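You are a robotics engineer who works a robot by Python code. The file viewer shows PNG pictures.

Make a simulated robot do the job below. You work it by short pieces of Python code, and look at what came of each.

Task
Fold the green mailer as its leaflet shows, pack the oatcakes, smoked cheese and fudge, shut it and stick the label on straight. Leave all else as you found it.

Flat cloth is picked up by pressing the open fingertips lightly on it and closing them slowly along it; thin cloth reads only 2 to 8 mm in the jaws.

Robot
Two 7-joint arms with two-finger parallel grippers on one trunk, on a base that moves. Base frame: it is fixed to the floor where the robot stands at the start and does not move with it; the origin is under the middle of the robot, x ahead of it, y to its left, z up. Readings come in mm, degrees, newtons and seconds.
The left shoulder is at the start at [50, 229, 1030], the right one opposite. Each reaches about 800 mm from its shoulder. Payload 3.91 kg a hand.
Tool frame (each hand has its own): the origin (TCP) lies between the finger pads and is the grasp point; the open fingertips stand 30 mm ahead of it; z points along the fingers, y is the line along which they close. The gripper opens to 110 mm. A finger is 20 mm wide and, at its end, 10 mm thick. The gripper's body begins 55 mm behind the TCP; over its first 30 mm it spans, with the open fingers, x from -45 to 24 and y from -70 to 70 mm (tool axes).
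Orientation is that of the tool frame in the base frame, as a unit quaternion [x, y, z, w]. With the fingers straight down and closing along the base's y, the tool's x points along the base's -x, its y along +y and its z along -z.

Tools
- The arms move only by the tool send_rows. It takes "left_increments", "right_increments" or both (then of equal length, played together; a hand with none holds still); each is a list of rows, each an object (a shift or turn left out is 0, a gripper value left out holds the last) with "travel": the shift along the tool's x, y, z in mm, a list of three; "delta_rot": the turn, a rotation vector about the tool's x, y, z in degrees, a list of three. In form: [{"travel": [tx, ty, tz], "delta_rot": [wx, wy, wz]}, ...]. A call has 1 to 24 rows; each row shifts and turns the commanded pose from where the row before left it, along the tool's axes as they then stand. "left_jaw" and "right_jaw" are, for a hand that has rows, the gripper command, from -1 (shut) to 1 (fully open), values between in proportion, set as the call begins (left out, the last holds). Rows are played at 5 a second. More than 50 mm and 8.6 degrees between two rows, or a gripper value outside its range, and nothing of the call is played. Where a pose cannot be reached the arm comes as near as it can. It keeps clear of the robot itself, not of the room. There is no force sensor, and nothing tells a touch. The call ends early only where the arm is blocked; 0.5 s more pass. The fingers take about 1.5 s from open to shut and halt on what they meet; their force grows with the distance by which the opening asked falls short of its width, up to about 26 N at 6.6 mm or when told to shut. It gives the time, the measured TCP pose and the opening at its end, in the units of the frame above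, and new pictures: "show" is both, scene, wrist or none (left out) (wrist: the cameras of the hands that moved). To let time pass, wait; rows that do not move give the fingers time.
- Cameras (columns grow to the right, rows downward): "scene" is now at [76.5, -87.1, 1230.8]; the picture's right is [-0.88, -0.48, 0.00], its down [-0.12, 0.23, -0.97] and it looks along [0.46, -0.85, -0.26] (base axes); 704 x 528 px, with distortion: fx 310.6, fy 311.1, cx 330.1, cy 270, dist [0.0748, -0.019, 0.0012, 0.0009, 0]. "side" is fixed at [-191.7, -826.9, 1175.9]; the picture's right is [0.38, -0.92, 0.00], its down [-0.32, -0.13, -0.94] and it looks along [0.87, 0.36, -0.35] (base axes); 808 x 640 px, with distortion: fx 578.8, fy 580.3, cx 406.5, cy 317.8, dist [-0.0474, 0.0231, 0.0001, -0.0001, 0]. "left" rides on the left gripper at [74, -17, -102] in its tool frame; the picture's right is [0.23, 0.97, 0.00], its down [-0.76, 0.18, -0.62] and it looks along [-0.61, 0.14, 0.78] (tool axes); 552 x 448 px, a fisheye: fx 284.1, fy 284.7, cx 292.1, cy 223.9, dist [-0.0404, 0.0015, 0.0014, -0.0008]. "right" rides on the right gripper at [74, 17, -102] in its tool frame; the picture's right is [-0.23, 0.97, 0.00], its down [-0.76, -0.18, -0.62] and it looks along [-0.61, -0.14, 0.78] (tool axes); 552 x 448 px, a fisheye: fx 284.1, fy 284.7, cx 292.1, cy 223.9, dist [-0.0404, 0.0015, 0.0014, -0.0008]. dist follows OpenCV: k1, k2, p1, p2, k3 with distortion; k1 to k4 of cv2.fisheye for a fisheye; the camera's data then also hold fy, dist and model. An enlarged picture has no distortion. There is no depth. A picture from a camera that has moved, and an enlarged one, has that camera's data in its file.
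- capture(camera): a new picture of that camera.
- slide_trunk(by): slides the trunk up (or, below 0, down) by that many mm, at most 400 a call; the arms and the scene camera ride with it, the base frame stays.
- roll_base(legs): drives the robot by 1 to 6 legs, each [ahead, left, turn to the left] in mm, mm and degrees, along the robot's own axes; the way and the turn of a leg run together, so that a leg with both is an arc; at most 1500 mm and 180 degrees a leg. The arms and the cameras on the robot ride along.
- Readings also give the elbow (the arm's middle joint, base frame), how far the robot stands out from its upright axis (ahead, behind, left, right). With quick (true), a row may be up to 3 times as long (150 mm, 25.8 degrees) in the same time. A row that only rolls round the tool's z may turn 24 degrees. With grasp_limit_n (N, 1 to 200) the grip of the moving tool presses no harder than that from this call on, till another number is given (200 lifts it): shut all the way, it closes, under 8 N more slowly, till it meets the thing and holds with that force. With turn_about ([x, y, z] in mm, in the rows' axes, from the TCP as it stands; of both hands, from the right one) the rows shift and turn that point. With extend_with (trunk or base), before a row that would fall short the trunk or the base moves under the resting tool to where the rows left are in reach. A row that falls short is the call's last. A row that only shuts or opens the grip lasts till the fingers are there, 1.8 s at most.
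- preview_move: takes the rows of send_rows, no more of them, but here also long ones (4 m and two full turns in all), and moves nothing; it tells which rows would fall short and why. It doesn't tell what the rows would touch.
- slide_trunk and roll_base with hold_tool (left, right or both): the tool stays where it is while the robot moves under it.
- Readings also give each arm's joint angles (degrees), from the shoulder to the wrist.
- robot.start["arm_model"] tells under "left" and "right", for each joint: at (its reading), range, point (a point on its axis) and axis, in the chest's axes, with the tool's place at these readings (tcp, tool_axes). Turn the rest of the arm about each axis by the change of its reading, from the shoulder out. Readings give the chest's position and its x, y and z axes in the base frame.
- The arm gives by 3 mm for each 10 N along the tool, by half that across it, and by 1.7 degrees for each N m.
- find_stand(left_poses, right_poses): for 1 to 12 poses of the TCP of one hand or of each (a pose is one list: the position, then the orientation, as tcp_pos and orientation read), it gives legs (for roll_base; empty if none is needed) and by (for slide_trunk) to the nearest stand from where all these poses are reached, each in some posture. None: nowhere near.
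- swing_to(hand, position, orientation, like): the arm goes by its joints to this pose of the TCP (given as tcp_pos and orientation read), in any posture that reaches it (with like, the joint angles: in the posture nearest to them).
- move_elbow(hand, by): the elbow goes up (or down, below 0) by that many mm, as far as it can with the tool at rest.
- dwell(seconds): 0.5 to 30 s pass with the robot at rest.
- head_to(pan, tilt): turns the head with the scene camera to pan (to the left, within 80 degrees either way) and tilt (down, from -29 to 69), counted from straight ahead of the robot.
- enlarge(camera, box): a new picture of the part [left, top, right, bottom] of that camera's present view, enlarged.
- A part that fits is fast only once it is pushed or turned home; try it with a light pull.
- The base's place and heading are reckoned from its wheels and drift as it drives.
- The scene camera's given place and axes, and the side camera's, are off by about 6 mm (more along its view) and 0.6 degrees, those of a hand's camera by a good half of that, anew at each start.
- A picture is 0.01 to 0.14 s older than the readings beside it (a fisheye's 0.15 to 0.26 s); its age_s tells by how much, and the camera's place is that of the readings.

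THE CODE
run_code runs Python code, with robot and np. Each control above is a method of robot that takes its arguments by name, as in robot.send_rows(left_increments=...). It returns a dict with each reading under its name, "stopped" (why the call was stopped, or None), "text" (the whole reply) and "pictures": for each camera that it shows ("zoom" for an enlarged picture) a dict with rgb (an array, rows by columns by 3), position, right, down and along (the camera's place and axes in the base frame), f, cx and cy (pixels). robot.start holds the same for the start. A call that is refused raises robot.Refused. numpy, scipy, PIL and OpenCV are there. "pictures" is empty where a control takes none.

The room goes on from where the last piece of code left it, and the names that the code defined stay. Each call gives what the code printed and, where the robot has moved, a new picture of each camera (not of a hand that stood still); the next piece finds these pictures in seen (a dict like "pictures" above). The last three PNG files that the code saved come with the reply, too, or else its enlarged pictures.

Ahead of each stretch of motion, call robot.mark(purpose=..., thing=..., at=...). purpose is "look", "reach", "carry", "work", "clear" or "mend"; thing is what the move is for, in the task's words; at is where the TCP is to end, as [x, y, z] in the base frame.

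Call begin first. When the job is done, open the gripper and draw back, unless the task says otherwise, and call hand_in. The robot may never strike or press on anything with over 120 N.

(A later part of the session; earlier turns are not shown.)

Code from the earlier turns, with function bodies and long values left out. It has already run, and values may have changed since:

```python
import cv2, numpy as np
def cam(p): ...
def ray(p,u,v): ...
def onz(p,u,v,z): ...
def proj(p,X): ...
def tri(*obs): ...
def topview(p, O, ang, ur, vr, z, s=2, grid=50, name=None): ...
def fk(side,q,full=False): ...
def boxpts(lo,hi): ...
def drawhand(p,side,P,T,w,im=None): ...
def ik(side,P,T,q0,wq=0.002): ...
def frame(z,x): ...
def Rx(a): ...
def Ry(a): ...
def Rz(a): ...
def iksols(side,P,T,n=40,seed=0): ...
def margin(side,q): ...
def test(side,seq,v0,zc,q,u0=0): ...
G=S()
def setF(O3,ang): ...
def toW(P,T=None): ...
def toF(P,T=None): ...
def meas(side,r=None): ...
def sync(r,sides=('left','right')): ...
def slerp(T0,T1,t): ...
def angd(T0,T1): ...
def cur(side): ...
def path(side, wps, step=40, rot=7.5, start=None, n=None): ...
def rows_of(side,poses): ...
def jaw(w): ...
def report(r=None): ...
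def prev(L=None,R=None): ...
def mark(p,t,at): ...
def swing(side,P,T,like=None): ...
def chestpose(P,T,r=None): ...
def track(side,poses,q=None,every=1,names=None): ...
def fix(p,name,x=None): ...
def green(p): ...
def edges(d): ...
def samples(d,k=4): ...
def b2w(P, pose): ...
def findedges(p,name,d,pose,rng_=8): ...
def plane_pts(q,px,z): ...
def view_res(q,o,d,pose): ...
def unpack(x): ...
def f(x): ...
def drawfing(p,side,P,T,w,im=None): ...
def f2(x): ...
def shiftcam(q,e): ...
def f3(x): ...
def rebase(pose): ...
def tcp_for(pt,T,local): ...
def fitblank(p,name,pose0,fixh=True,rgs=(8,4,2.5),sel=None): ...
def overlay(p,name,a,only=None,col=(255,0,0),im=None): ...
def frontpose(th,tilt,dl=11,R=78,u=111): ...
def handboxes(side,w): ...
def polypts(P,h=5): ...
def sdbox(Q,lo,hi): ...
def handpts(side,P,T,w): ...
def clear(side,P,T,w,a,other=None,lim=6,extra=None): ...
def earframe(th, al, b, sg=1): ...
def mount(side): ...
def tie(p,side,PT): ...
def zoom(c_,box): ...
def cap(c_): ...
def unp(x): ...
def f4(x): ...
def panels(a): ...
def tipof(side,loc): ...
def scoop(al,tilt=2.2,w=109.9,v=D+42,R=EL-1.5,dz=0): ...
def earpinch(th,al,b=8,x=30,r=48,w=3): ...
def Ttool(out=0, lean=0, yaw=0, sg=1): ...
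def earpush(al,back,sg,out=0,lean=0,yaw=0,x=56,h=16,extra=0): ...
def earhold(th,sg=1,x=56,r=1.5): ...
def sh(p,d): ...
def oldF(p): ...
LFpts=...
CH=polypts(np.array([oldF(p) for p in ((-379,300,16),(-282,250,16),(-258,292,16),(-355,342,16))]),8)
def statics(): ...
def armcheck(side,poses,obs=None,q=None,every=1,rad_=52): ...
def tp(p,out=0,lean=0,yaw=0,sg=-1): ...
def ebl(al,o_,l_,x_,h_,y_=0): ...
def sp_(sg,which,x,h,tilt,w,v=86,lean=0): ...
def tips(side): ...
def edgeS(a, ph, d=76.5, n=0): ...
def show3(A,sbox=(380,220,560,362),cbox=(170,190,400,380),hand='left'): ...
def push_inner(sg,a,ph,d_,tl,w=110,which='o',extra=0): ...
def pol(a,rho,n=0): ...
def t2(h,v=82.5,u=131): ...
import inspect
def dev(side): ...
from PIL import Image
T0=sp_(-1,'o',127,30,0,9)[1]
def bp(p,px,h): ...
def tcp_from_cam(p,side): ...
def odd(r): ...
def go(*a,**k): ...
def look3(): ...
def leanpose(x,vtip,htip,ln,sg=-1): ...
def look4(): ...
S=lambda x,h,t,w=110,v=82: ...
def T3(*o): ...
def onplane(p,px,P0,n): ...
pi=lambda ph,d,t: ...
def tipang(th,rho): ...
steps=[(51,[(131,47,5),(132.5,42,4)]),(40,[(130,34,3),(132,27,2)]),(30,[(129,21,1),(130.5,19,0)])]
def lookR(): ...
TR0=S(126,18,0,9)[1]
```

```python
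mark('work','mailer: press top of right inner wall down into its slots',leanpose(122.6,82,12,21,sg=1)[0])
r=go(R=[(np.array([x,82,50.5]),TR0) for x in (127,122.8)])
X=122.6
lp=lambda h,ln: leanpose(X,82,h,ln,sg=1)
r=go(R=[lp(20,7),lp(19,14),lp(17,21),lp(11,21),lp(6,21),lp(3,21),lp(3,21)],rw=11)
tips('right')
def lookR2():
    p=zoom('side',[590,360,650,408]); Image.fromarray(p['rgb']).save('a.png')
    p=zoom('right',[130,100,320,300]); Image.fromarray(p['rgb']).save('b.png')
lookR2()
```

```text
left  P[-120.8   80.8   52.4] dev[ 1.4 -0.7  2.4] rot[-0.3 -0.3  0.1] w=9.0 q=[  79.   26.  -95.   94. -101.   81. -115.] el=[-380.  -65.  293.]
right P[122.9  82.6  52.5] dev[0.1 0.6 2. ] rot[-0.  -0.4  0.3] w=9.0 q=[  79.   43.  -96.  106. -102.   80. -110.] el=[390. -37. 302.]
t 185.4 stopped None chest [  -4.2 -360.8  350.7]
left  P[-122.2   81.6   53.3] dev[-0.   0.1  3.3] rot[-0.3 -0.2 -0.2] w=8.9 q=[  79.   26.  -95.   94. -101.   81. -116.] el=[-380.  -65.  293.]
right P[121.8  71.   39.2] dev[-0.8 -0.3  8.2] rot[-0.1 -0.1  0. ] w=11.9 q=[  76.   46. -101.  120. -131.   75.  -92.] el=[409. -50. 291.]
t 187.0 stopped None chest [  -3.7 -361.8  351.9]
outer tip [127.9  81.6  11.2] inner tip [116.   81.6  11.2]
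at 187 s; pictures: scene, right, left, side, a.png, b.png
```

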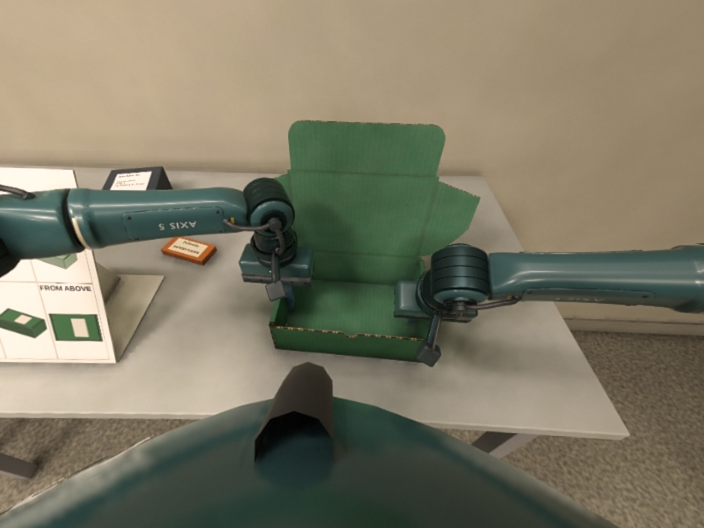

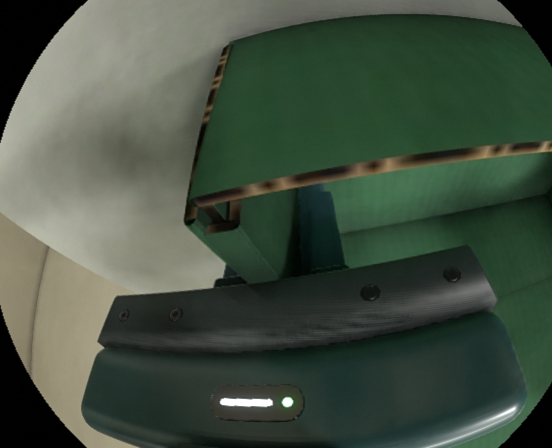

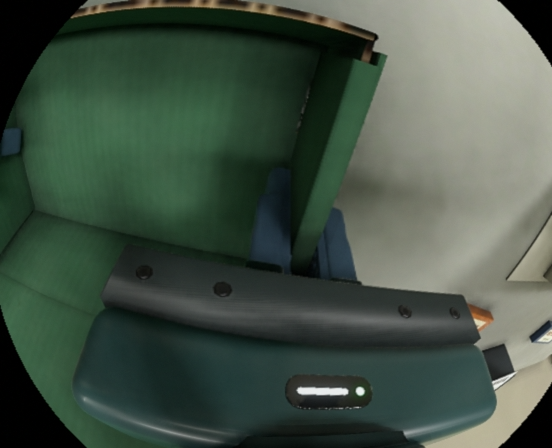

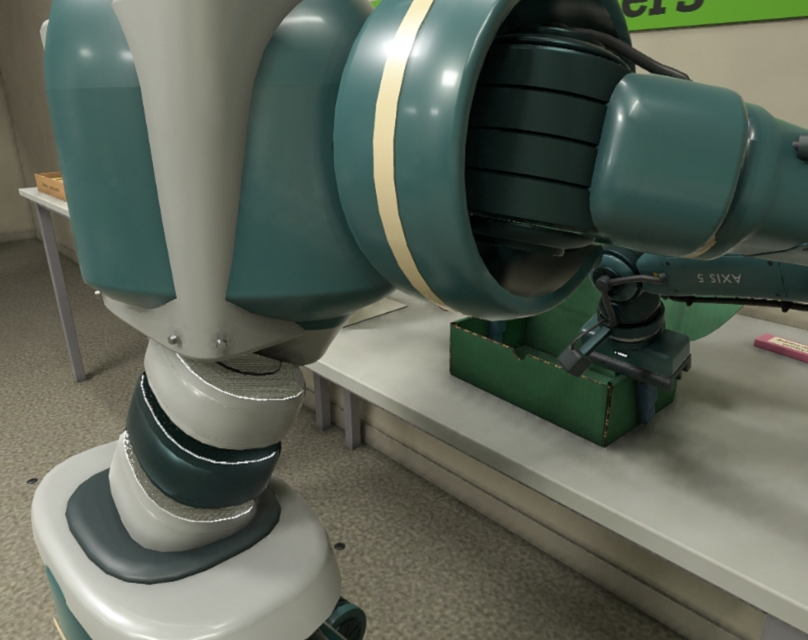

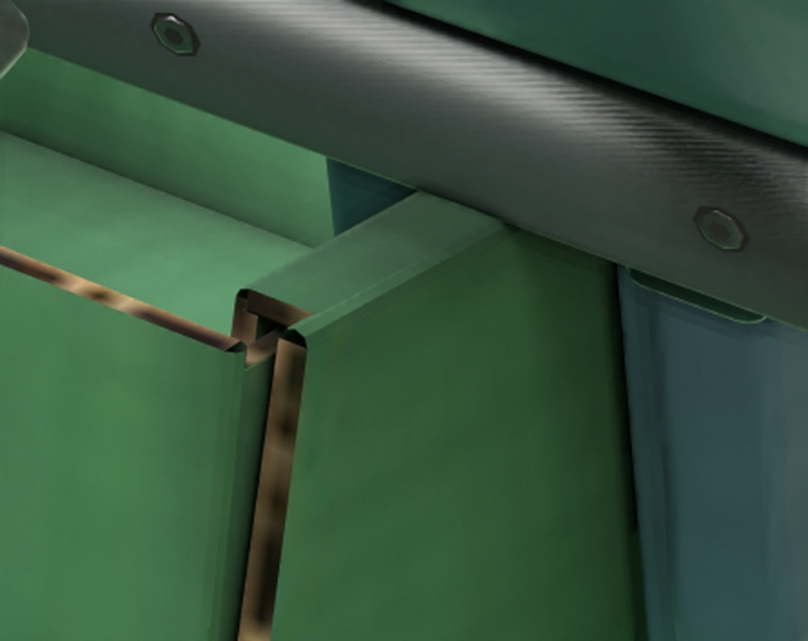

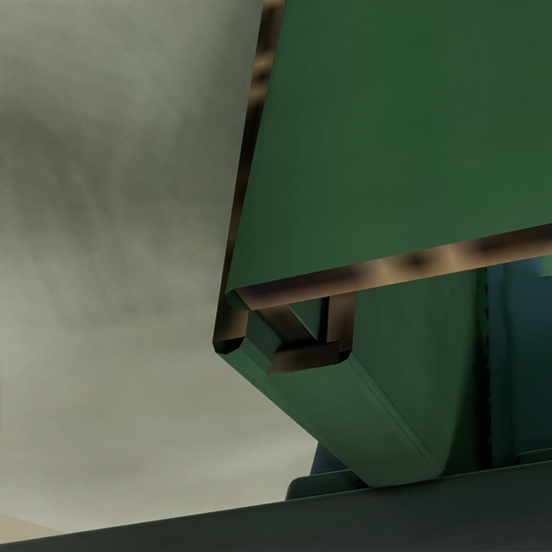

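```python
print(G.O,G.ang)
def oldF(u,v,h=0):
    a=np.radians(-21.9); 
    fw=np.array([np.cos(a),np.sin(a)]); rt=np.array([np.sin(a),-np.cos(a)])
    xy=np.array([459,-668])+u*rt+v*fw
    return np.array([xy[0],xy[1],799+h])
for nm,(u,v) in dict(cheese=(-320,295),fudge=(255,470),blue=(-700,380),disp=(-520,480),tFR=(420,-70),tFL=(-1090,-70),wall=(0,610),lfFR=(-365,34),lfBR=(-365,222),lfFL=(-800,34)).items():
    w=oldF(u,v); print(nm,np.round(w),np.round(toF(w)))
print(np.round(toF(np.array(CH[0]))) if 'CH' in globals() else None, np.round(np.array(LFpts)))
r=G.last
for k in r:
    if k not in('text','pictures'): print(k,r[k])
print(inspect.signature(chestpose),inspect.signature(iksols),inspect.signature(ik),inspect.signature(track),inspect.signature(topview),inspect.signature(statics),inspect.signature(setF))
```

```text
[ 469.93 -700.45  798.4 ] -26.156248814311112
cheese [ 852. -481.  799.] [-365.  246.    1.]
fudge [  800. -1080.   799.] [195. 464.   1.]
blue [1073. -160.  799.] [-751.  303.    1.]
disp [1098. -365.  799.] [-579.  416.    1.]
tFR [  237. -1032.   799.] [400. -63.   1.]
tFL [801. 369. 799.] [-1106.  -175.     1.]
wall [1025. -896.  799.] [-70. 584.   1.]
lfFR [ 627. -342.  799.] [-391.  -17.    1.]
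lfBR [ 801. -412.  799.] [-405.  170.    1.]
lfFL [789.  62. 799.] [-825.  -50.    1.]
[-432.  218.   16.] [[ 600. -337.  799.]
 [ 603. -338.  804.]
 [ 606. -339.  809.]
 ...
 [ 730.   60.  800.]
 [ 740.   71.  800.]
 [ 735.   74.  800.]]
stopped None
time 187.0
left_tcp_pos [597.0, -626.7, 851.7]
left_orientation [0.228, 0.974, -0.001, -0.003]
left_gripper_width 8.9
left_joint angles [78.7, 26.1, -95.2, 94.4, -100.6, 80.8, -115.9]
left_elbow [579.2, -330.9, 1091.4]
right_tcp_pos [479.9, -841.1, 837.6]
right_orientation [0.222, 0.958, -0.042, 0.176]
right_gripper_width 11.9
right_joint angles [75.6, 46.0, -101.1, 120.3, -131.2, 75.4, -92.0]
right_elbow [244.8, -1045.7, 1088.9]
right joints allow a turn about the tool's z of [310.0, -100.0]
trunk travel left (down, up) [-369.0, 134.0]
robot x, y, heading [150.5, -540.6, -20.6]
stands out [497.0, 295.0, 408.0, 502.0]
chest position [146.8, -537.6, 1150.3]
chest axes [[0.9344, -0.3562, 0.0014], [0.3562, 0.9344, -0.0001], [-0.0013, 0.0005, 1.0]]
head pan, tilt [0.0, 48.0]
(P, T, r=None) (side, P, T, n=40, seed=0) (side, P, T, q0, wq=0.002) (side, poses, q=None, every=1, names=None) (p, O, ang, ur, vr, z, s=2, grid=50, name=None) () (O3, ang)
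at 187 s; pictures: none, as the robot has not moved
```

```python
mark('clear','mailer: let go of both side walls',[122,82,150])
R=[lp(12,21),lp(20,19),lp(45,13),lp(80,6),lp(115,0)]
L=[(np.array([-122.2,81.5,h]),T0) for h in (51,54,78,112,145)]
r=go(L=L,R=R,lw=36,rw=36)
A9=dict(u=-1,v=0,yaw=0,f=89,b=89,efL=90,ebL=90,efR=90,ebR=90,oL=90,sL=90,iL=90,oR=90,sR=90,iR=90)
p=zoom('scene',[250,230,470,395]); Image.fromarray(p['rgb']).save('a.png')
p=zoom('side',[440,295,700,455]); Image.fromarray(p['rgb']).save('b.png')
```

```text
left  P[-123.5   81.5  146. ] dev[-1.3 -0.   1. ] rot[-0.3 -0.2 -0.2] w=36.2 q=[  88.   28.  -89.   98.  -92.   90. -115.] el=[-388.  -60.  335.]
right P[120.9  83.4 146.4] dev[-1.7  1.4  1.4] rot[-0.3 -0.2  0. ] w=36.0 q=[  90.   44.  -92.  109.  -90.   88. -109.] el=[395. -35. 348.]
t 188.9 stopped None chest [  -4.  -360.7  346.1]
at 189 s; pictures: scene, right, left, side, a.png, b.png
```

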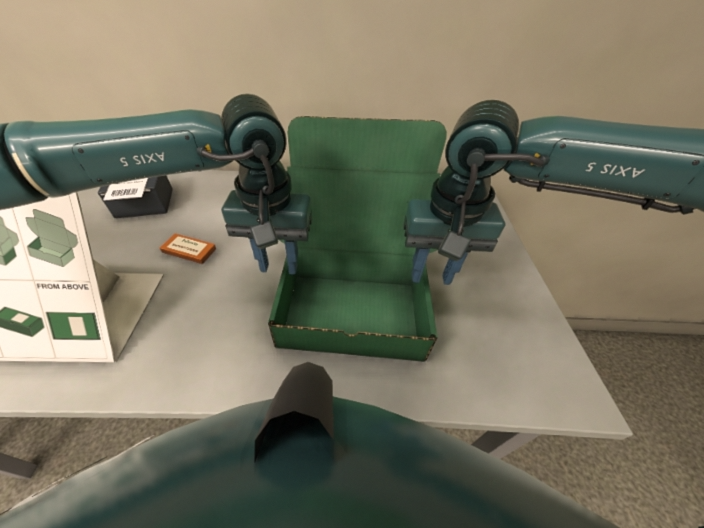

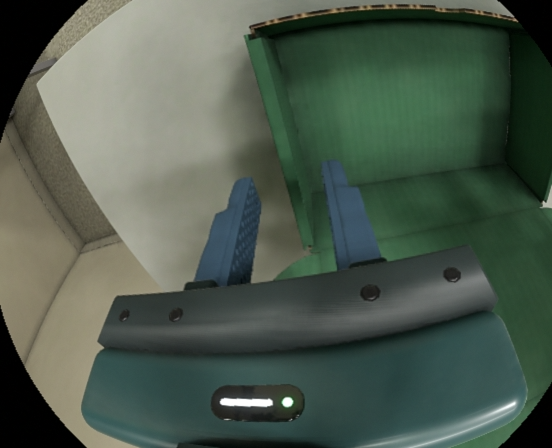

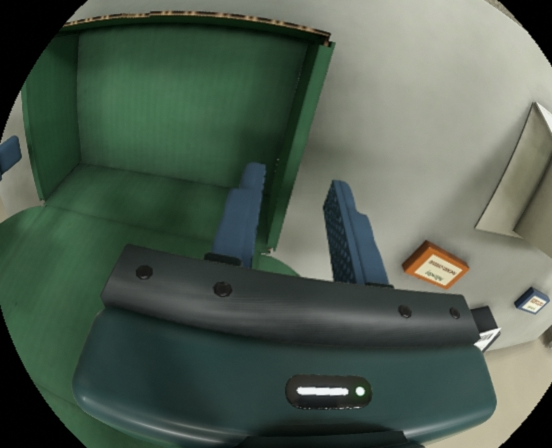

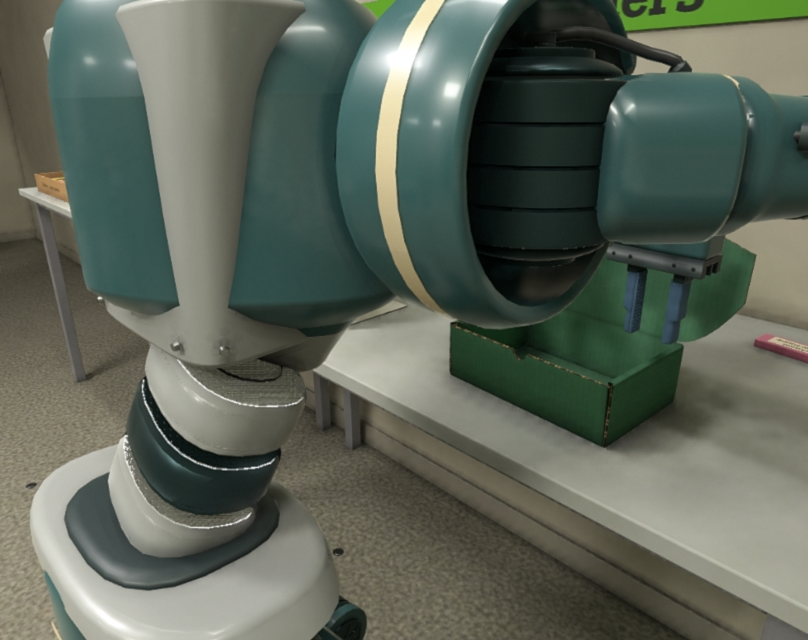

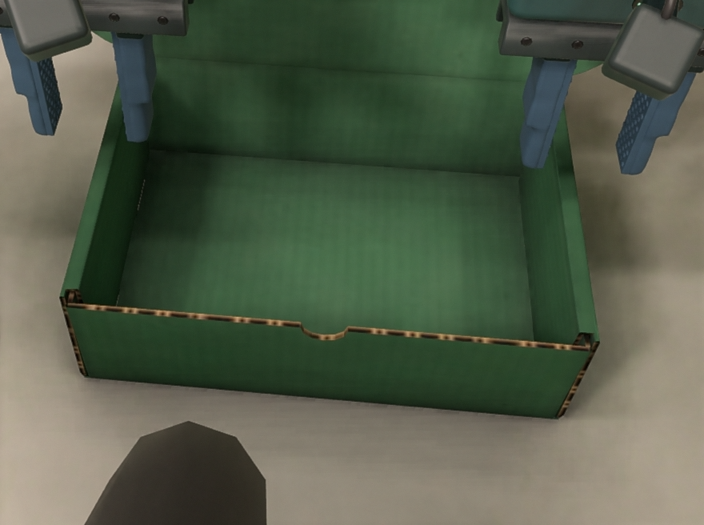

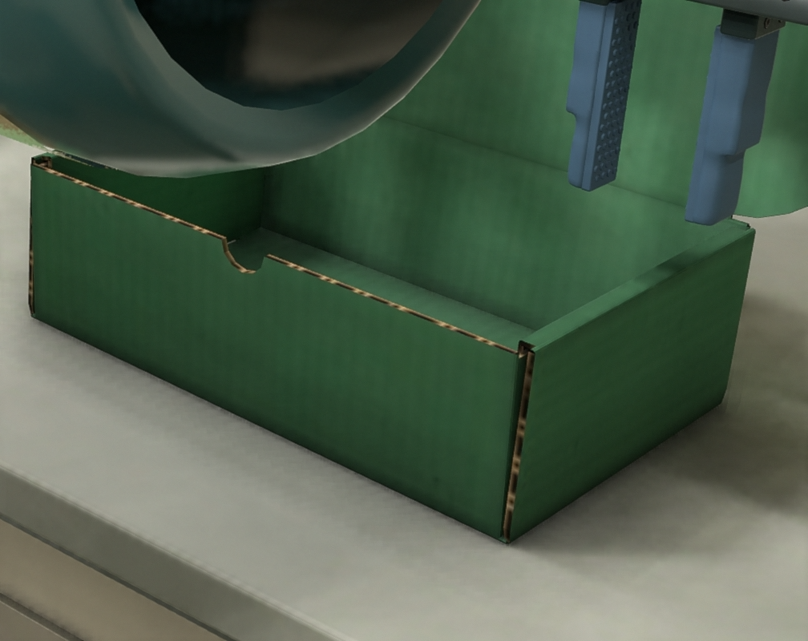

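```python
zl1=zoom('left',[495,270,552,330]); Image.fromarray(zl1['rgb']).rotate(180).save('a.png')
zl2=zoom('left',[390,225,480,305]); Image.fromarray(zl2['rgb']).rotate(180).save('b.png')
zl3=zoom('left',[400,90,552,400]); Image.fromarray(zl3['rgb']).rotate(180).save('c.png')
```

```text
at 189 s; pictures: a.png, b.png, c.png
```

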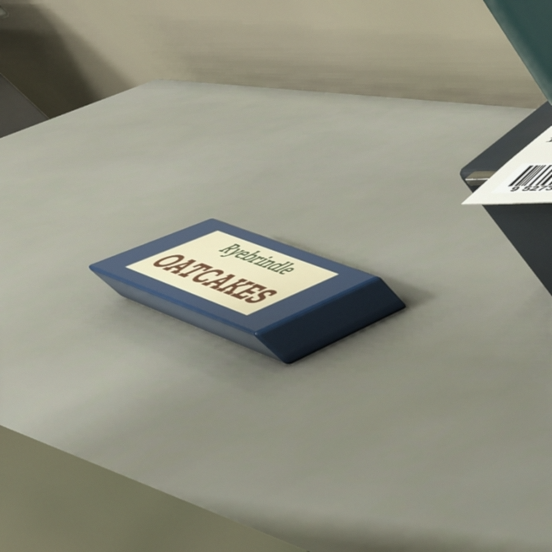

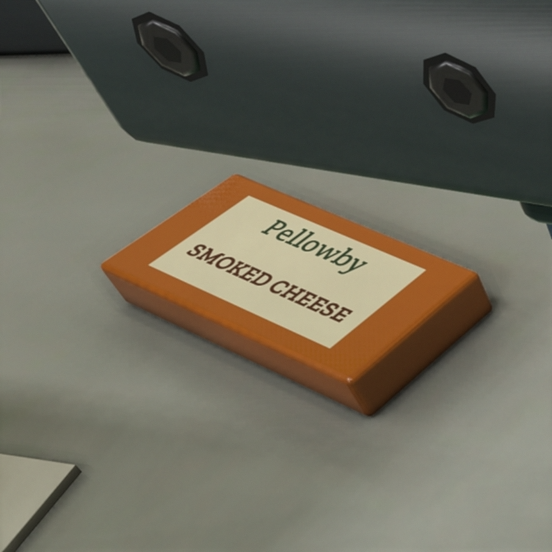

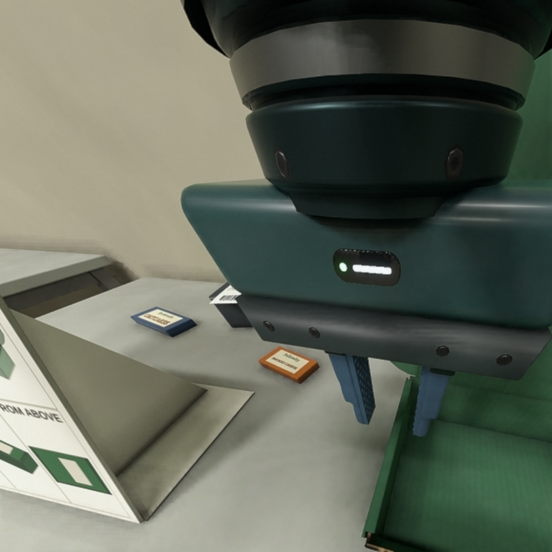

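```python
def r180(px): return (551-px[0],551-px[1])
def packfit(p,top,vert):
    hs=[]
    for t_,b_ in vert:
        B=bp(p,b_,0.8); best=min(np.arange(5,60,0.25),key=lambda h:np.linalg.norm(bp(p,t_,h)[:2]-B[:2])); hs.append(best)
    h=np.mean(hs); C=np.array([bp(p,t_,h) for t_ in top])
    print('h',hs,'\n',C,'\nsides',[round(np.linalg.norm(C[i]-C[(i+1)%4]),1) for i in range(4)],'centre',C.mean(0),'dirs',[round(np.degrees(np.arctan2(*(C[(i+1)%4]-C[i])[1::-1])),1) for i in range(4)])
    return C
f1,f2=fix(zl1,'left'),fix(zl2,'left')
OAT=packfit(f1,[r180(q) for q in [(89,266),(213,218),(380,277),(255,335)]],[(r180((255,335)),r180((287,364))),(r180((380,277)),r180((407,308)))])
CHE=packfit(f2,[r180(q) for q in [(101,265),(235,174),(475,270),(350,382)]],[(r180((350,382)),r180((367,417))),(r180((475,270)),r180((493,308))),(r180((101,265)),r180((127,303)))])
zc1=zoom('scene',[150,222,226,279]); Image.fromarray(zc1['rgb']).save('a.png')
zc2=zoom('scene',[90,160,190,235]); Image.fromarray(zc2['rgb']).save('b.png')
zs1=zoom('side',[740,320,808,374]); Image.fromarray(zs1['rgb']).save('c.png')
```

```text
h [np.float64(16.75), np.float64(17.75)] 
 [[-828.7  272.6   17.2]
 [-817.6  327.2   17.2]
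 [-673.1  298.1   17.2]
 [-684.4  242.5   17.2]] 
sides [np.float64(55.7), np.float64(147.4), np.float64(56.7), np.float64(147.4)] centre [-750.95  285.1    17.2 ] dirs [np.float64(78.5), np.float64(-11.4), np.float64(-101.5), np.float64(168.2)]
h [np.float64(14.5), np.float64(16.25), np.float64(15.75)] 
 [[-420.8  207.1   15.5]
 [-408.4  255.2   15.5]
 [-310.3  230.7   15.5]
 [-321.5  181.    15.5]] 
sides [np.float64(49.7), np.float64(101.1), np.float64(50.9), np.float64(102.7)] centre [-365.25  218.5    15.5 ] dirs [np.float64(75.5), np.float64(-14.0), np.float64(-102.7), np.float64(165.3)]
at 189 s; pictures: a.png, b.png, c.png
```

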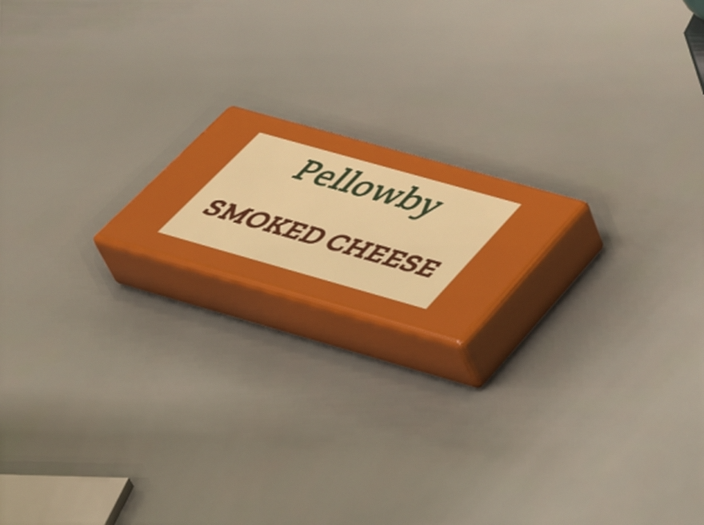

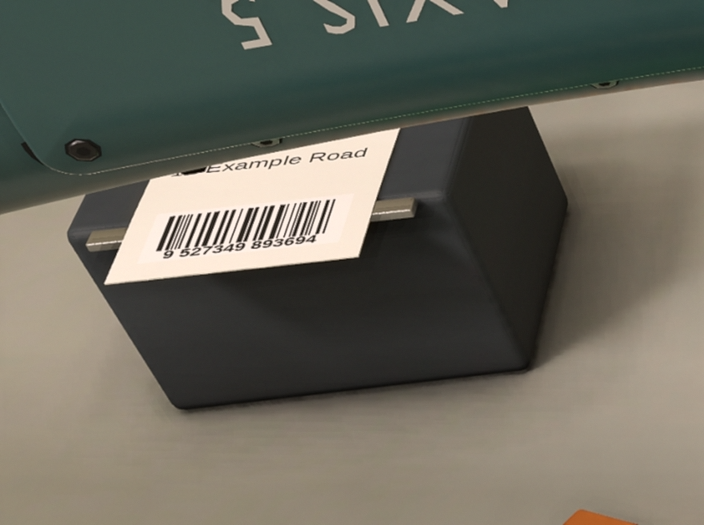

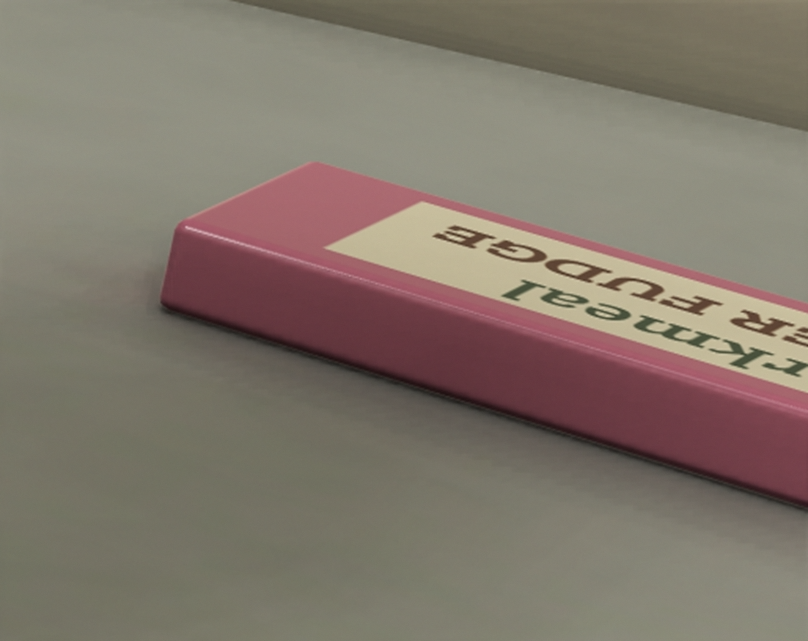

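```python
g1,g2,g3=fix(zc1,'scene'),fix(zc2,'scene'),fix(zs1,'side')
CHE2=packfit(g1,[(94,239),(231,106),(587,204),(463,344)],[((463,344),(479,388)),((587,204),(605,247)),((94,239),(118,283))])
print('disp bottom',[bp(g2,q,0.8) for q in [(175,409),(533,371),(569,208)]])
for t_,b_ in [((67,236),(175,409)),((447,195),(533,371))]:
    B=bp(g2,b_,0.8); h=min(np.arange(5,120,0.25),key=lambda h:np.linalg.norm(bp(g2,t_,h)[:2]-B[:2])); print(h,bp(g2,t_,h))
B=bp(g3,(160,305),0.8); h=min(np.arange(5,60,0.25),key=lambda h:np.linalg.norm(bp(g3,(179,225),h)[:2]-B[:2])); print('fudge',h,B,[bp(g3,q,h) for q in [(179,225),(315,161),(807,416),(807,304),(324,247),(422,202)]],bp(g3,(807,508),0.8))
ps=cap('scene'); gs=fix(ps,'scene')
print('table',[bp(gs,q,0.8) for q in [(632,435),(400,425),(100,416),(0,414),(520,247),(485,176)]])
print('leaflet',[bp(gs,q,0.8) for q in [(113,362),(163,274),(0,360)]])
LF=np.array([toF(p) for p in np.array(LFpts)]); print(LF.min(0),LF.max(0)); top=LF[LF[:,2]>LF[:,2].max()-3]; print(top.min(0),top.max(0))
print('robot',toF(np.array([150.5,-540.6,799])))
```

```text
h [np.float64(15.0), np.float64(15.25), np.float64(15.5)] 
 [[-422.4  207.8   15.3]
 [-410.   256.6   15.2]
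 [-310.2  230.3   15.2]
 [-322.7  182.3   15.2]] 
sides [np.float64(50.4), np.float64(103.2), np.float64(49.6), np.float64(102.9)] centre [-366.32  219.25   15.23] dirs [np.float64(75.7), np.float64(-14.8), np.float64(-104.6), np.float64(165.7)]
disp bottom [array([-585.4,  310.1,    0.8]), array([-469.9,  342.3,    0.8]), array([-500.2,  441.5,    0.8])]
72.0 [-585.1  310.4   72. ]
74.0 [-470.3  341.6   74. ]
fudge 13.0 [124.6 445.4   0.8] [array([124.6, 445.5,  13. ]), array([128.2, 485.6,  13. ]), array([203.2, 437.3,  13. ]), array([191.1, 479.4,  13. ]), array([140.8, 452. ,  13. ]), array([143.8, 480.2,  13. ])] [205.8 437.    0.8]
table [array([392.4, -75.8,   0.8]), array([  78. , -100.2,    0.8]), array([-356.2, -123.5,    0.8]), array([-497.5, -130. ,    0.8]), array([362.6, 297.8,   0.8]), array([354.1, 588.8,   0.8])]
leaflet [array([-384.9,  -43.4,    0.8]), array([-392.7,  147.7,    0.8]), array([-562.7,  -52.5,    0.8])]
[-834.39 -103.66    1.  ] [-383.67  144.88  256.  ]
[-834.39   59.74  256.  ] [-403.61  120.15  256.  ]
robot [  -2.67 -357.18    0.6 ]
at 189 s; pictures: none, as the robot has not moved
```

```python
pS=fix(cap('side'),'side')
ax=np.array([150.5,-540.6])
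def near_axis(px):
    o=np.array(pS['position']); d=np.array(ray(pS,*px)); d=d[1] if d.ndim==2 else d
    t=np.dot(ax-o[:2],d[:2])/np.dot(d[:2],d[:2]); X=o+t*d
    side_=np.cross(np.append(d[:2],0)/np.linalg.norm(d[:2]),np.append(X[:2]-ax,0))[2]
    return round(side_),round(X[2])
for nm,px in [('torsoL',(55,200)),('torsoL low',(85,285)),('coneR',(347,325)),('coneL',(100,297)),('cone bottom R',(320,365)),('ring1L',(146,365)),('ring1R',(305,400)),('ring3L',(115,470)),('ring3R',(255,520)),('pedL',(32,500)),('pedR',(338,575)),('pedR low',(345,635)),('pedL low',(55,630))]:
    print(nm,near_axis(px))
print(robot.start['text'][:1500])
p0=robot.start['pictures']; print(p0.keys())
Image.fromarray(p0['side']['rgb']).save('a.png')
```

```text
torsoL (112, 1113)
torsoL low (105, 1055)
coneR (-82, 1001)
coneL (97, 1044)
cone bottom R (-58, 965)
ring1L (76, 986)
ring1R (-43, 933)
ring3L (111, 908)
ring3R (10, 816)
pedL (166, 916)
pedR (-62, 739)
pedR low (-65, 658)
pedL low (175, 805)
time: 0.0
left_tcp_pos: [479.2, -18.1, 950.4]
left_orientation: [0.0, 1.0, 0.0, 0.0]
left_gripper_width: 109.9
left_joint angles: [93.8, 6.3, -74.4, 75.0, -90.4, 106.4, -110.8]
left_elbow: [357.7, 244.7, 1056.3]
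right_tcp_pos: [365.8, -445.2, 1023.4]
right_orientation: [0.0, 1.0, -0.001, 0.0]
right_gripper_width: 110.0
right_joint angles: [-2.4, 115.2, 15.6, 99.5, 117.2, -97.5, 15.3]
right_elbow: [73.5, -507.5, 1165.2]
trunk travel left (down, up): [-250.0, 253.0]
robot x, y, heading: [-1.5, -0.4, -0.2]
stands out: [525.0, 295.0, 310.0, 574.0]
chest position: [-0.8, 0.4, 1030.3]
chest axes: [[1.0, 0.0, 0.0], [0.0, 1.0, 0.0], [0.0, 0.0, 1.0]]
head pan, tilt: [-61.5, 14.9]
dict_keys(['scene', 'right', 'left', 'side'])
at 189 s; pictures: a.png
```

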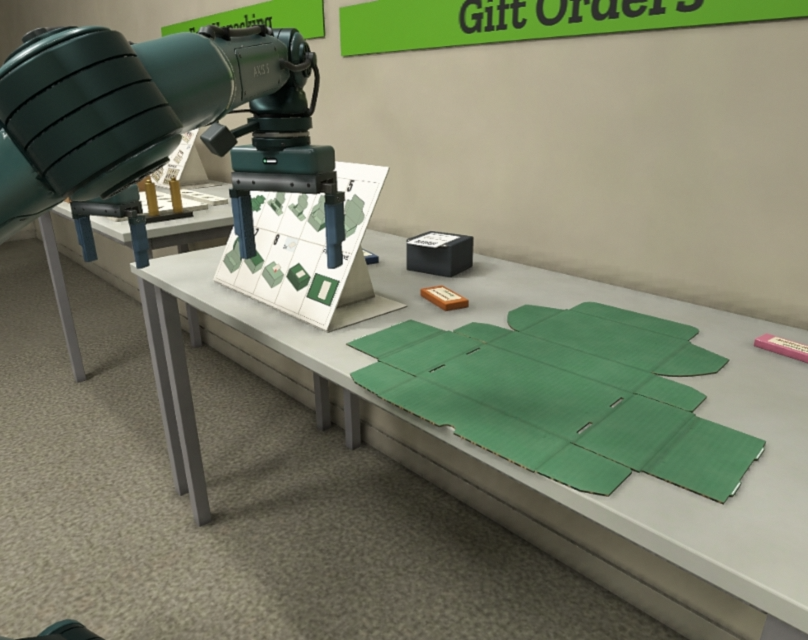

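```python
mark('reach','oatcakes and smoked cheese (raise trunk to reach over the leaflet)',[-751,285,10])
r=robot.slide_trunk(by=120); G.last=r; odd(r); sync(r); report()
r=robot.head_to(pan=35,tilt=45); G.last=r
ph=r['pictures']['scene']; print(r['trunk travel left (down, up)'])
```

```text
left  P[-122.6   82.6  264.7] dev[0. 0. 0.] rot[0. 0. 0.] w=36.2 q=[  87.   27.  -90.   98.  -92.   89. -115.] el=[-385.  -58.  460.]
right P[121.3  82.8 263.8] dev[0. 0. 0.] rot[0. 0. 0.] w=36.0 q=[  88.   44.  -91.  109.  -92.   88. -109.] el=[396. -35. 463.]
t 190.9 stopped None chest [  -4.  -361.1  472.3]
[-489.0, 14.0]
at 192 s; pictures: scene, right, left, side
```

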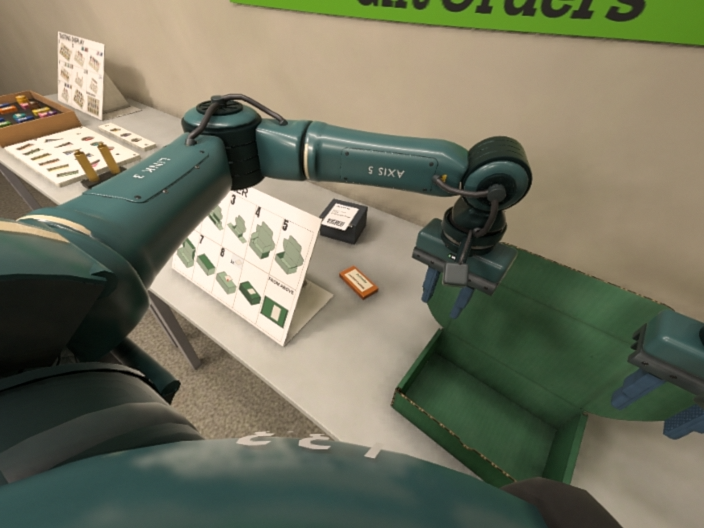

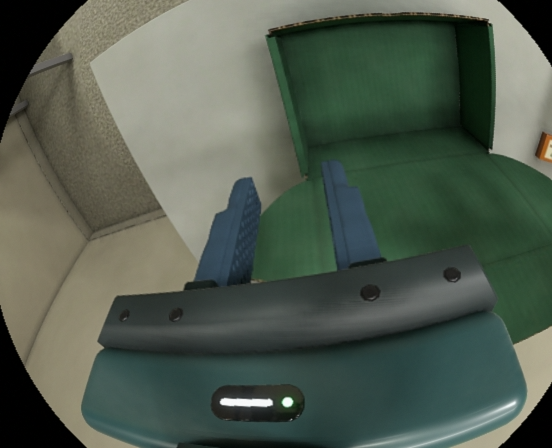

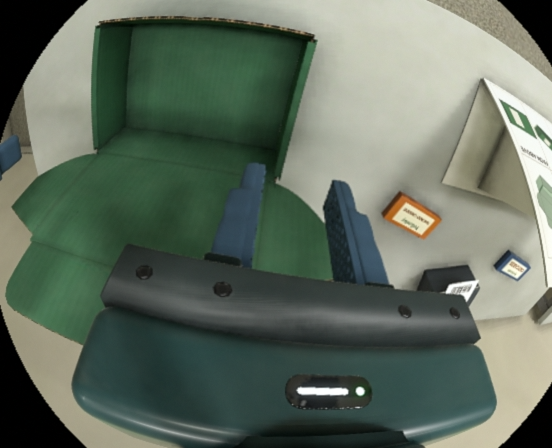

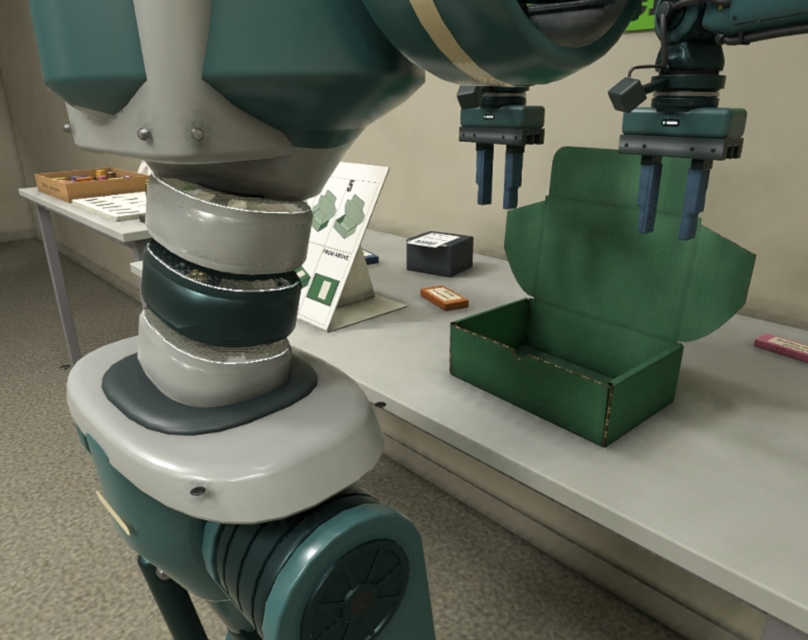

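```python
pS=fix(cap('side'),'side')
hd=np.radians(-20.6); ah=np.array([np.cos(hd),np.sin(hd),0]); lf=np.array([-np.sin(hd),np.cos(hd),0]); C0=np.array([150.5,-540.6,0])
def onlat(px,b):
    o=np.array(pS['position']); d=np.array(ray(pS,*px)); d=d[1] if d.ndim==2 else d
    t=(-b-np.dot(o-C0,lf))/np.dot(d,lf); X=o+t*d; return round(np.dot(X-C0,ah)),round(X[2])
for b in (60,90,120,150): print(b,[onlat(q,b) for q in [(362,598),(425,560),(370,505),(435,635),(383,445),(198,490)]])
print([near_axis(q) for q in [(428,560),(383,445),(68,390),(425,80)]])
gh=fix(ph,'scene'); pl=fix(cap('left'),'left')
s0=fix(robot.start['pictures']['side'],'side')
print('lf FR',T3((gh,284,346),(pS,327,331),(pl,484,79)),'BR',T3((gh,333,295),(pS,406,307),(pl,443,183)))
print('lf TR',T3((gh,321,219),(pS,388,166)))
print('lf FL',T3((gh,171,268),(s0,214,280)),bp(s0,(214,280),0.8),bp(gh,(171,268),0.8))
z=zoom('scene',[160,160,400,360]); Image.fromarray(z['rgb']).save('a.png')
z=zoom('side',[280,150,490,340]); Image.fromarray(z['rgb']).save('b.png')
z=zoom('left',[400,180,552,330]); Image.fromarray(z['rgb']).rotate(180).save('c.png')
```

```text
60 [(60, 718), (151, 703), (74, 821), (171, 574), (92, 877), (-82, 923)]
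90 [(34, 759), (118, 745), (48, 853), (135, 628), (64, 904), (-95, 946)]
120 [(9, 800), (84, 788), (21, 885), (100, 682), (36, 931), (-107, 968)]
150 [(-16, 842), (51, 831), (-6, 916), (65, 737), (8, 957), (-119, 991)]
[(-148, 773), (-108, 890), (129, 984), (-143, 1184)]
lf FR (array([-380.3,  -44. ,    3.9]), [0.5, 0.4, 0.8]) BR (array([-394.6,  146. ,   -1.6]), [0.2, 0.2, 0.3])
lf TR (array([-389.5,  101.7,  266.5]), [0.6, 0.6])
lf FL (array([-796.7,  -70.5,    5.2]), [2.8, 2.8]) [-807.9  -63.3    0.8] [-803.9  -71.4    0.8]
at 192 s; pictures: a.png, b.png, c.png
```

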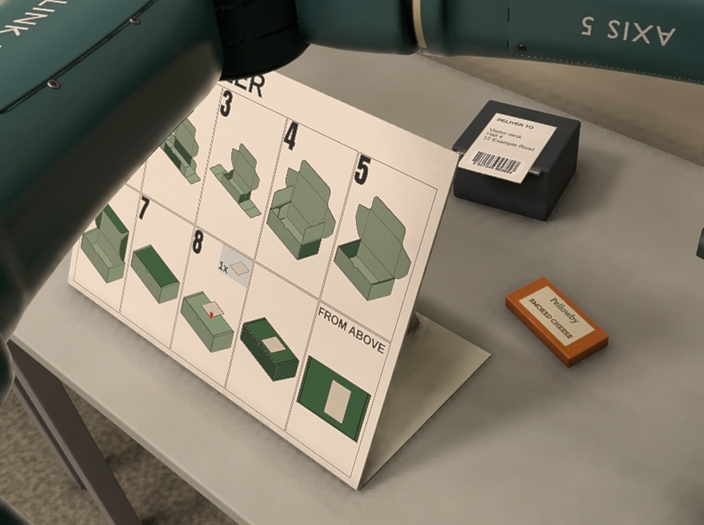

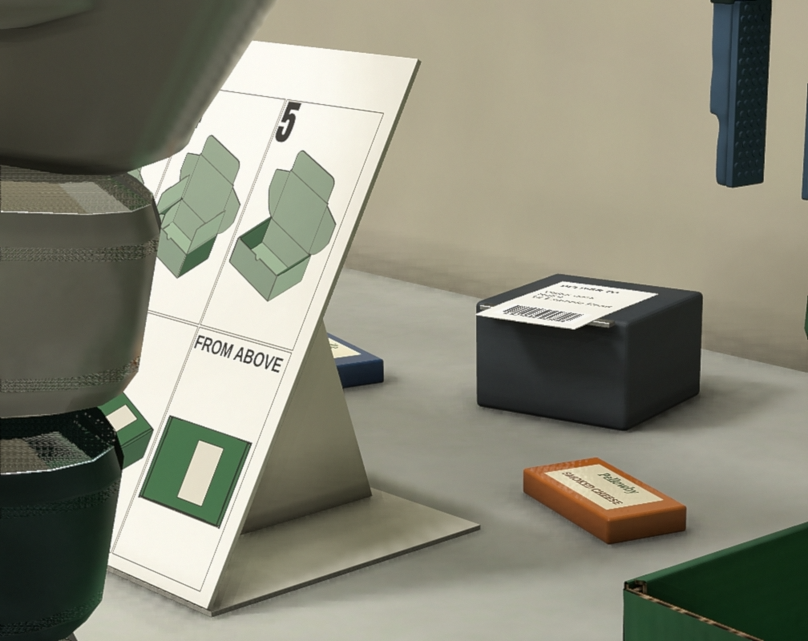

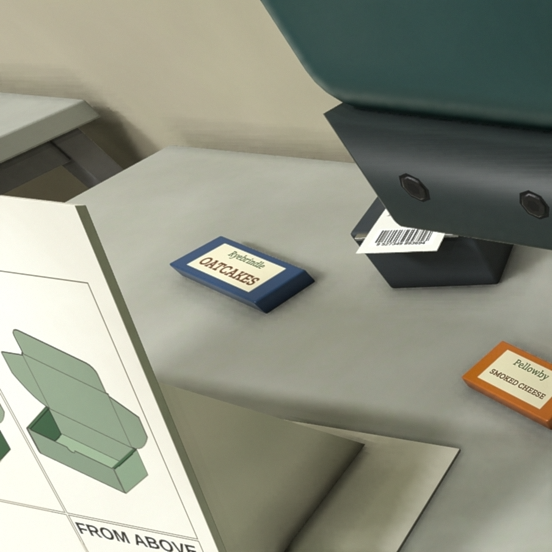

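```python
def onh(px,z):
    X=onz(pS,px[0],px[1],z); return round(np.dot(X-C0,ah)),round(np.dot(X-C0,lf))
print('ring base centre',onlat((214,368),0), 'plate centre',onlat((210,385),0))
z0=onlat((210,385),0)[1]
print([onh(q,z0) for q in [(102,380),(130,420),(185,435),(260,420),(317,380),(290,350)]])
print([onh(q,z0-15) for q in [(68,385),(110,445),(190,480),(260,482),(330,455),(372,415),(340,370),(90,355)]])
import copy,contextlib
def standR(u,v,hd,h=None,base=None):
    r=dict(base or G.last); Pw=toW(np.array([u,v,0.])); a=np.radians(hd+G.ang)
    z=r['chest position'][2] if h is None else G.O[2]+h
    r['chest position']=[Pw[0]-3.5*np.cos(a),Pw[1]-3.5*np.sin(a),z]
    r['chest axes']=[[np.cos(a),np.sin(a),0],[-np.sin(a),np.cos(a),0],[0,0,1]]
    return r
@contextlib.contextmanager
def at_stand(u,v,hd,h=None):
    old=G.last; G.last=standR(u,v,hd,h)
    try: yield
    finally: G.last=old
print(G.last['chest axes'],standR(-2.7,-357.2,5.55)['chest axes'],G.last['chest position'],standR(-2.7,-357.2,5.55)['chest position'])
def Tdown(xang,tilt=0):
    # tool down, tool x pointing at angle xang (F); tilt>0 leans wrist toward +x
    a=np.radians(xang); x=np.array([np.cos(a),np.sin(a),0]); z=np.array([0,0,-1.]); t=np.radians(tilt)
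    z2=z*np.cos(t)-x*np.sin(t); x2=x*np.cos(t)+z*np.sin(t); return np.array([x2,np.cross(z2,x2),z2]).T
print(np.round(Tdown(-90),2),np.round(T0,2))
print(robot.start['arm_model']['left'].keys() if hasattr(robot.start['arm_model']['left'],'keys') else robot.start['arm_model']['left'])
print(robot.start['arm_model']['left'])
```

```text
ring base centre (-30, 977) plate centre (-35, 964)
[(-91, 72), (-100, -8), (-82, -54), (-37, -73), (29, -53), (49, 11)]
[(-106, 116), (-115, -4), (-95, -82), (-65, -115), (-16, -124), (39, -105), (73, -28), (-70, 168)]
[[0.9344, -0.3561, 0.0], [0.3561, 0.9344, 0.0], [0.0, 0.0, 1.0]] [[np.float64(0.936021157483029), np.float64(-0.35194373519659444), 0], [np.float64(0.35194373519659444), np.float64(0.936021157483029), 0], [0, 0, 1]] [147.4, -537.6, 1270.6] [np.float64(147.21848446700986), np.float64(-539.335357451349), 1270.6]
[[ 0. -1.  0.]
 [-1. -0.  0.]
 [ 0. -0. -1.]] [[ 0. -1.  0.]
 [-1.  0.  0.]
 [ 0.  0. -1.]]
dict_keys(['at', 'range', 'point', 'axis', 'slides', 'tcp', 'tool_axes'])
{'at': [93.8, 6.29, -74.44, 75.01, -90.44, 106.4, -110.83], 'range': [[-66.0, 170.0], [-23.0, 147.0], [-147.0, 147.0], [2.0, 144.0], [-164.0, 164.0], [-115.0, 115.0], [-172.0, 172.0]], 'point': [[50.0, 164.6, 0.0], [50.0, 229.0, 0.0], [142.2, 239.2, 6.1], [359.2, 243.8, 25.9], [410.7, 164.8, 52.9], [480.2, -18.1, 110.5], [480.2, -18.1, 55.5]], 'axis': [[0.0, -1.0, 0.0], [-0.0663, 0.0, 0.9978], [-0.9918, -0.1096, -0.0659], [0.0932, -0.2666, -0.9593], [-0.3411, 0.8966, -0.2824], [0.9346, 0.3556, 0.0], [0.0, 0.0, 1.0]], 'slides': [False, False, False, False, False, False, False], 'tcp': [480.2, -18.1, -79.5], 'tool_axes': [[-1.0, 0.0, 0.0], [0.0, 1.0, 0.0], [0.0, 0.0, -1.0]]}
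at 192 s; pictures: none, as the robot has not moved
```

```python
def quadpts(a,b,c_,d,n=30,m=20):
    a,b,c_,d=map(np.array,(a,b,c_,d)); return np.array([(1-t)*((1-q)*a+q*b)+t*((1-q)*d+q*c_) for q in np.linspace(0,1,n) for t in np.linspace(0,1,m)])
LF_F=np.vstack([quadpts((-380,-44,2),(-806,-70,2),(-815,76,267),(-389.5,102,267),45,32),quadpts((-394,146,2),(-820,120,2),(-806,-70,2),(-380,-44,2),20,10)])
DISP_F=np.vstack([quadpts((-585,310,74),(-470,342,74),(-498,442,74),(-613,410,74),12,12),quadpts((-585,310,1),(-470,342,1),(-470,342,74),(-585,310,74),12,8),quadpts((-498,442,1),(-470,342,1),(-470,342,74),(-498,442,74),12,8)])
LID_F=np.vstack([quadpts((-114,166,80),(114,166,80),(110,170,311),(-110,170,311),24,24),quadpts((-184,167,110),(184,167,110),(184,168,225),(-184,168,225),36,12)])
def W(P): return np.array([toW(p) for p in P])
OBS={'leaflet':W(LF_F),'disp':W(DISP_F),'lid':W(LID_F)}
LFpts=OBS['leaflet']
TO=Tdown(-11.5); TC=Tdown(165.5)
S1=(-545,-293,-8)
with at_stand(*S1):
    for side,P,T in [('left',np.array([-751,285,33.]),TO),('right',np.array([-366,219,33.]),TC)]:
        poses=[(P+np.array([0,-60,300]),T),(P+np.array([0,-10,200]),T),(P+np.array([0,0,100]),T),(P,T)]
        pp=[]
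        for a,b in zip(poses[:-1],poses[1:]):
            pp+=[(a[0]+(b[0]-a[0])*t,a[1]) for t in (0,0.5)]
        pp.append(poses[-1])
        q=armcheck(side,pp,obs=OBS)
        sols=iksols(side,P,T,n=30)
        print(type(sols),len(sols))
        for s_ in sols[:12]: print(s_)
```

```text
0 err 0.0 [ 94.  52. -87.  95. -87.  96. -51.] m 19 el [-968.   20.  489.] {'leaflet': 1356, 'disp': 1741, 'lid': 1491}
1 err 0.0 [ 90.  50. -89.  88. -90.  90. -55.] m 25 el [-956.   30.  471.] {'leaflet': 1356, 'disp': 1741, 'lid': 1491}
2 err 0.0 [ 85.  46. -91.  80. -93.  85. -59.] m 30 el [-939.   42.  451.] {'leaflet': 1356, 'disp': 1741, 'lid': 1491}
3 err 0.0 [ 80.  44. -92.  76. -95.  79. -60.] m 36 el [-930.   45.  430.] {'leaflet': 1356, 'disp': 1741, 'lid': 1491}
4 err 0.0 [ 75.  41. -94.  70. -96.  74. -63.] m 41 el [-916.   49.  408.] {'leaflet': 1356, 'disp': 1741, 'lid': 1491}
5 err 0.0 [ 71.  37. -95.  64. -97.  69. -65.] m 46 el [-902.   50.  385.] {'leaflet': 1356, 'disp': 1741, 'lid': 1491}
6 err 0.0 [ 66.  33. -95.  55. -97.  64. -68.] m 51 el [-881.   50.  359.] {'leaflet': 1356, 'disp': 1741, 'lid': 1491}
<class 'list'> 0
0 err 0.0 [ 97.  31. -90.  94. -84.  93. -20.] m 22 el [-131.  -28.  504.] {'leaflet': 795, 'disp': 1157, 'lid': 1040}
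1 err 0.0 [ 92.  29. -93.  88. -88.  88. -24.] m 27 el [-143.  -18.  481.] {'leaflet': 817, 'disp': 1176, 'lid': 1060}
2 err 0.0 [ 87.  25. -95.  80. -91.  84. -28.] m 31 el [-161.   -8.  457.] {'leaflet': 844, 'disp': 1201, 'lid': 1074}
3 err 0.0 [ 83.  23. -97.  76. -94.  79. -30.] m 36 el [-169.   -6.  432.] {'leaflet': 862, 'disp': 1217, 'lid': 1077}
4 err 0.0 [ 78.  20. -99.  70. -96.  74. -32.] m 41 el [-183.   -4.  407.] {'leaflet': 883, 'disp': 1237, 'lid': 1077}
5 err 0.0 [  73.   18. -100.   64.  -98.   69.  -34.] m 41 el [-197.   -5.  381.] {'leaflet': 899, 'disp': 1258, 'lid': 1077}
6 err 0.0 [  68.   14. -101.   55.  -99.   65.  -38.] m 37 el [-218.   -7.  354.] {'leaflet': 912, 'disp': 1284, 'lid': 1077}
<class 'list'> 0
at 192 s; pictures: none, as the robot has not moved
```

```python
OBS={'leaflet':LF_F,'disp':DISP_F,'lid':LID_F}
print(len(iksols('left',*cur('left'),n=10)),len(iksols('left',*meas('left'),n=10)))
with at_stand(*S1):
    for side,P,T in [('left',np.array([-751,285,33.]),TO),('right',np.array([-366,219,33.]),TC)]:
        pp=[(P+np.array(d),T) for d in [(0,-60,300),(0,-35,250),(0,-10,200),(0,0,150),(0,0,100),(0,0,50),(0,0,0)]]
        q=armcheck(side,pp,obs=OBS)
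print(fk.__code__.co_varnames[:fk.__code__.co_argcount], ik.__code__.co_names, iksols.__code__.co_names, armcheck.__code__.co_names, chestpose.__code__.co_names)
print(fk('left',np.array(G.last['left_joint angles'])))
```

```text
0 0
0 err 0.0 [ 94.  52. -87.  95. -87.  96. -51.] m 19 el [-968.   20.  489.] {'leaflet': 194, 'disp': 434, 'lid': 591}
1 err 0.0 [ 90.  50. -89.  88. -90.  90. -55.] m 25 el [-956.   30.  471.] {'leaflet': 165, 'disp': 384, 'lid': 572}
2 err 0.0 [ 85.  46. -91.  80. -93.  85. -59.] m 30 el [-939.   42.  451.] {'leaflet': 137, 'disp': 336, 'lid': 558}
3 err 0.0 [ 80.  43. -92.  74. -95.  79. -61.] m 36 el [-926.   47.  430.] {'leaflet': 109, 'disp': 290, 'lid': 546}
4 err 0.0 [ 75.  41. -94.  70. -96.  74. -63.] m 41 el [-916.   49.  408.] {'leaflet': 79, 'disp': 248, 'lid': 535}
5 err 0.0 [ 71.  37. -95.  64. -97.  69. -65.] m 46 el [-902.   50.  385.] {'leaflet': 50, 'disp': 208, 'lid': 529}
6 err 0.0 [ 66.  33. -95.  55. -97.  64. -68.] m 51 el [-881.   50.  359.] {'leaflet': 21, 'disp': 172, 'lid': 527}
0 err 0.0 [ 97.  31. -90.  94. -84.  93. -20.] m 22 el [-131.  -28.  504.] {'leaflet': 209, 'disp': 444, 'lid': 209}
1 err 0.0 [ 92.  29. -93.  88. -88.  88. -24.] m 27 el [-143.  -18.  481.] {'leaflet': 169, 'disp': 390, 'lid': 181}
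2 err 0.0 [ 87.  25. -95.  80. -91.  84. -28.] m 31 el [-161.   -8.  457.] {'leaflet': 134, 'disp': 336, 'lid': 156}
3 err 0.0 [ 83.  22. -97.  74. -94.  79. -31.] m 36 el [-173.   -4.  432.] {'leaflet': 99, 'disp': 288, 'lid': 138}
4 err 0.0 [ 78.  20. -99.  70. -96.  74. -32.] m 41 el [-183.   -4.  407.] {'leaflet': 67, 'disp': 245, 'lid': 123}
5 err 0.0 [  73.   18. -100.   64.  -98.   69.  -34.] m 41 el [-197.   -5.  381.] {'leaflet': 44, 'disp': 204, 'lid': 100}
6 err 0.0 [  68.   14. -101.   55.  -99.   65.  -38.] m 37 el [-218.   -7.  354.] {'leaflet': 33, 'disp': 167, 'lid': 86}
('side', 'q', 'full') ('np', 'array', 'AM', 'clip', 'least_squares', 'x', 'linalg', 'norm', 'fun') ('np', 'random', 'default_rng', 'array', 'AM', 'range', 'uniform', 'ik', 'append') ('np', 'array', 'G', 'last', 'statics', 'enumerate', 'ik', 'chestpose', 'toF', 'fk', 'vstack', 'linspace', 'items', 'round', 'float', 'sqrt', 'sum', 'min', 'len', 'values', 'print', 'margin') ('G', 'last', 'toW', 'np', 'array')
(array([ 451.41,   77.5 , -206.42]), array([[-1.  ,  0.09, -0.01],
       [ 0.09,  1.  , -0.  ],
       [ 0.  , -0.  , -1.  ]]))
at 192 s; pictures: none, as the robot has not moved
```

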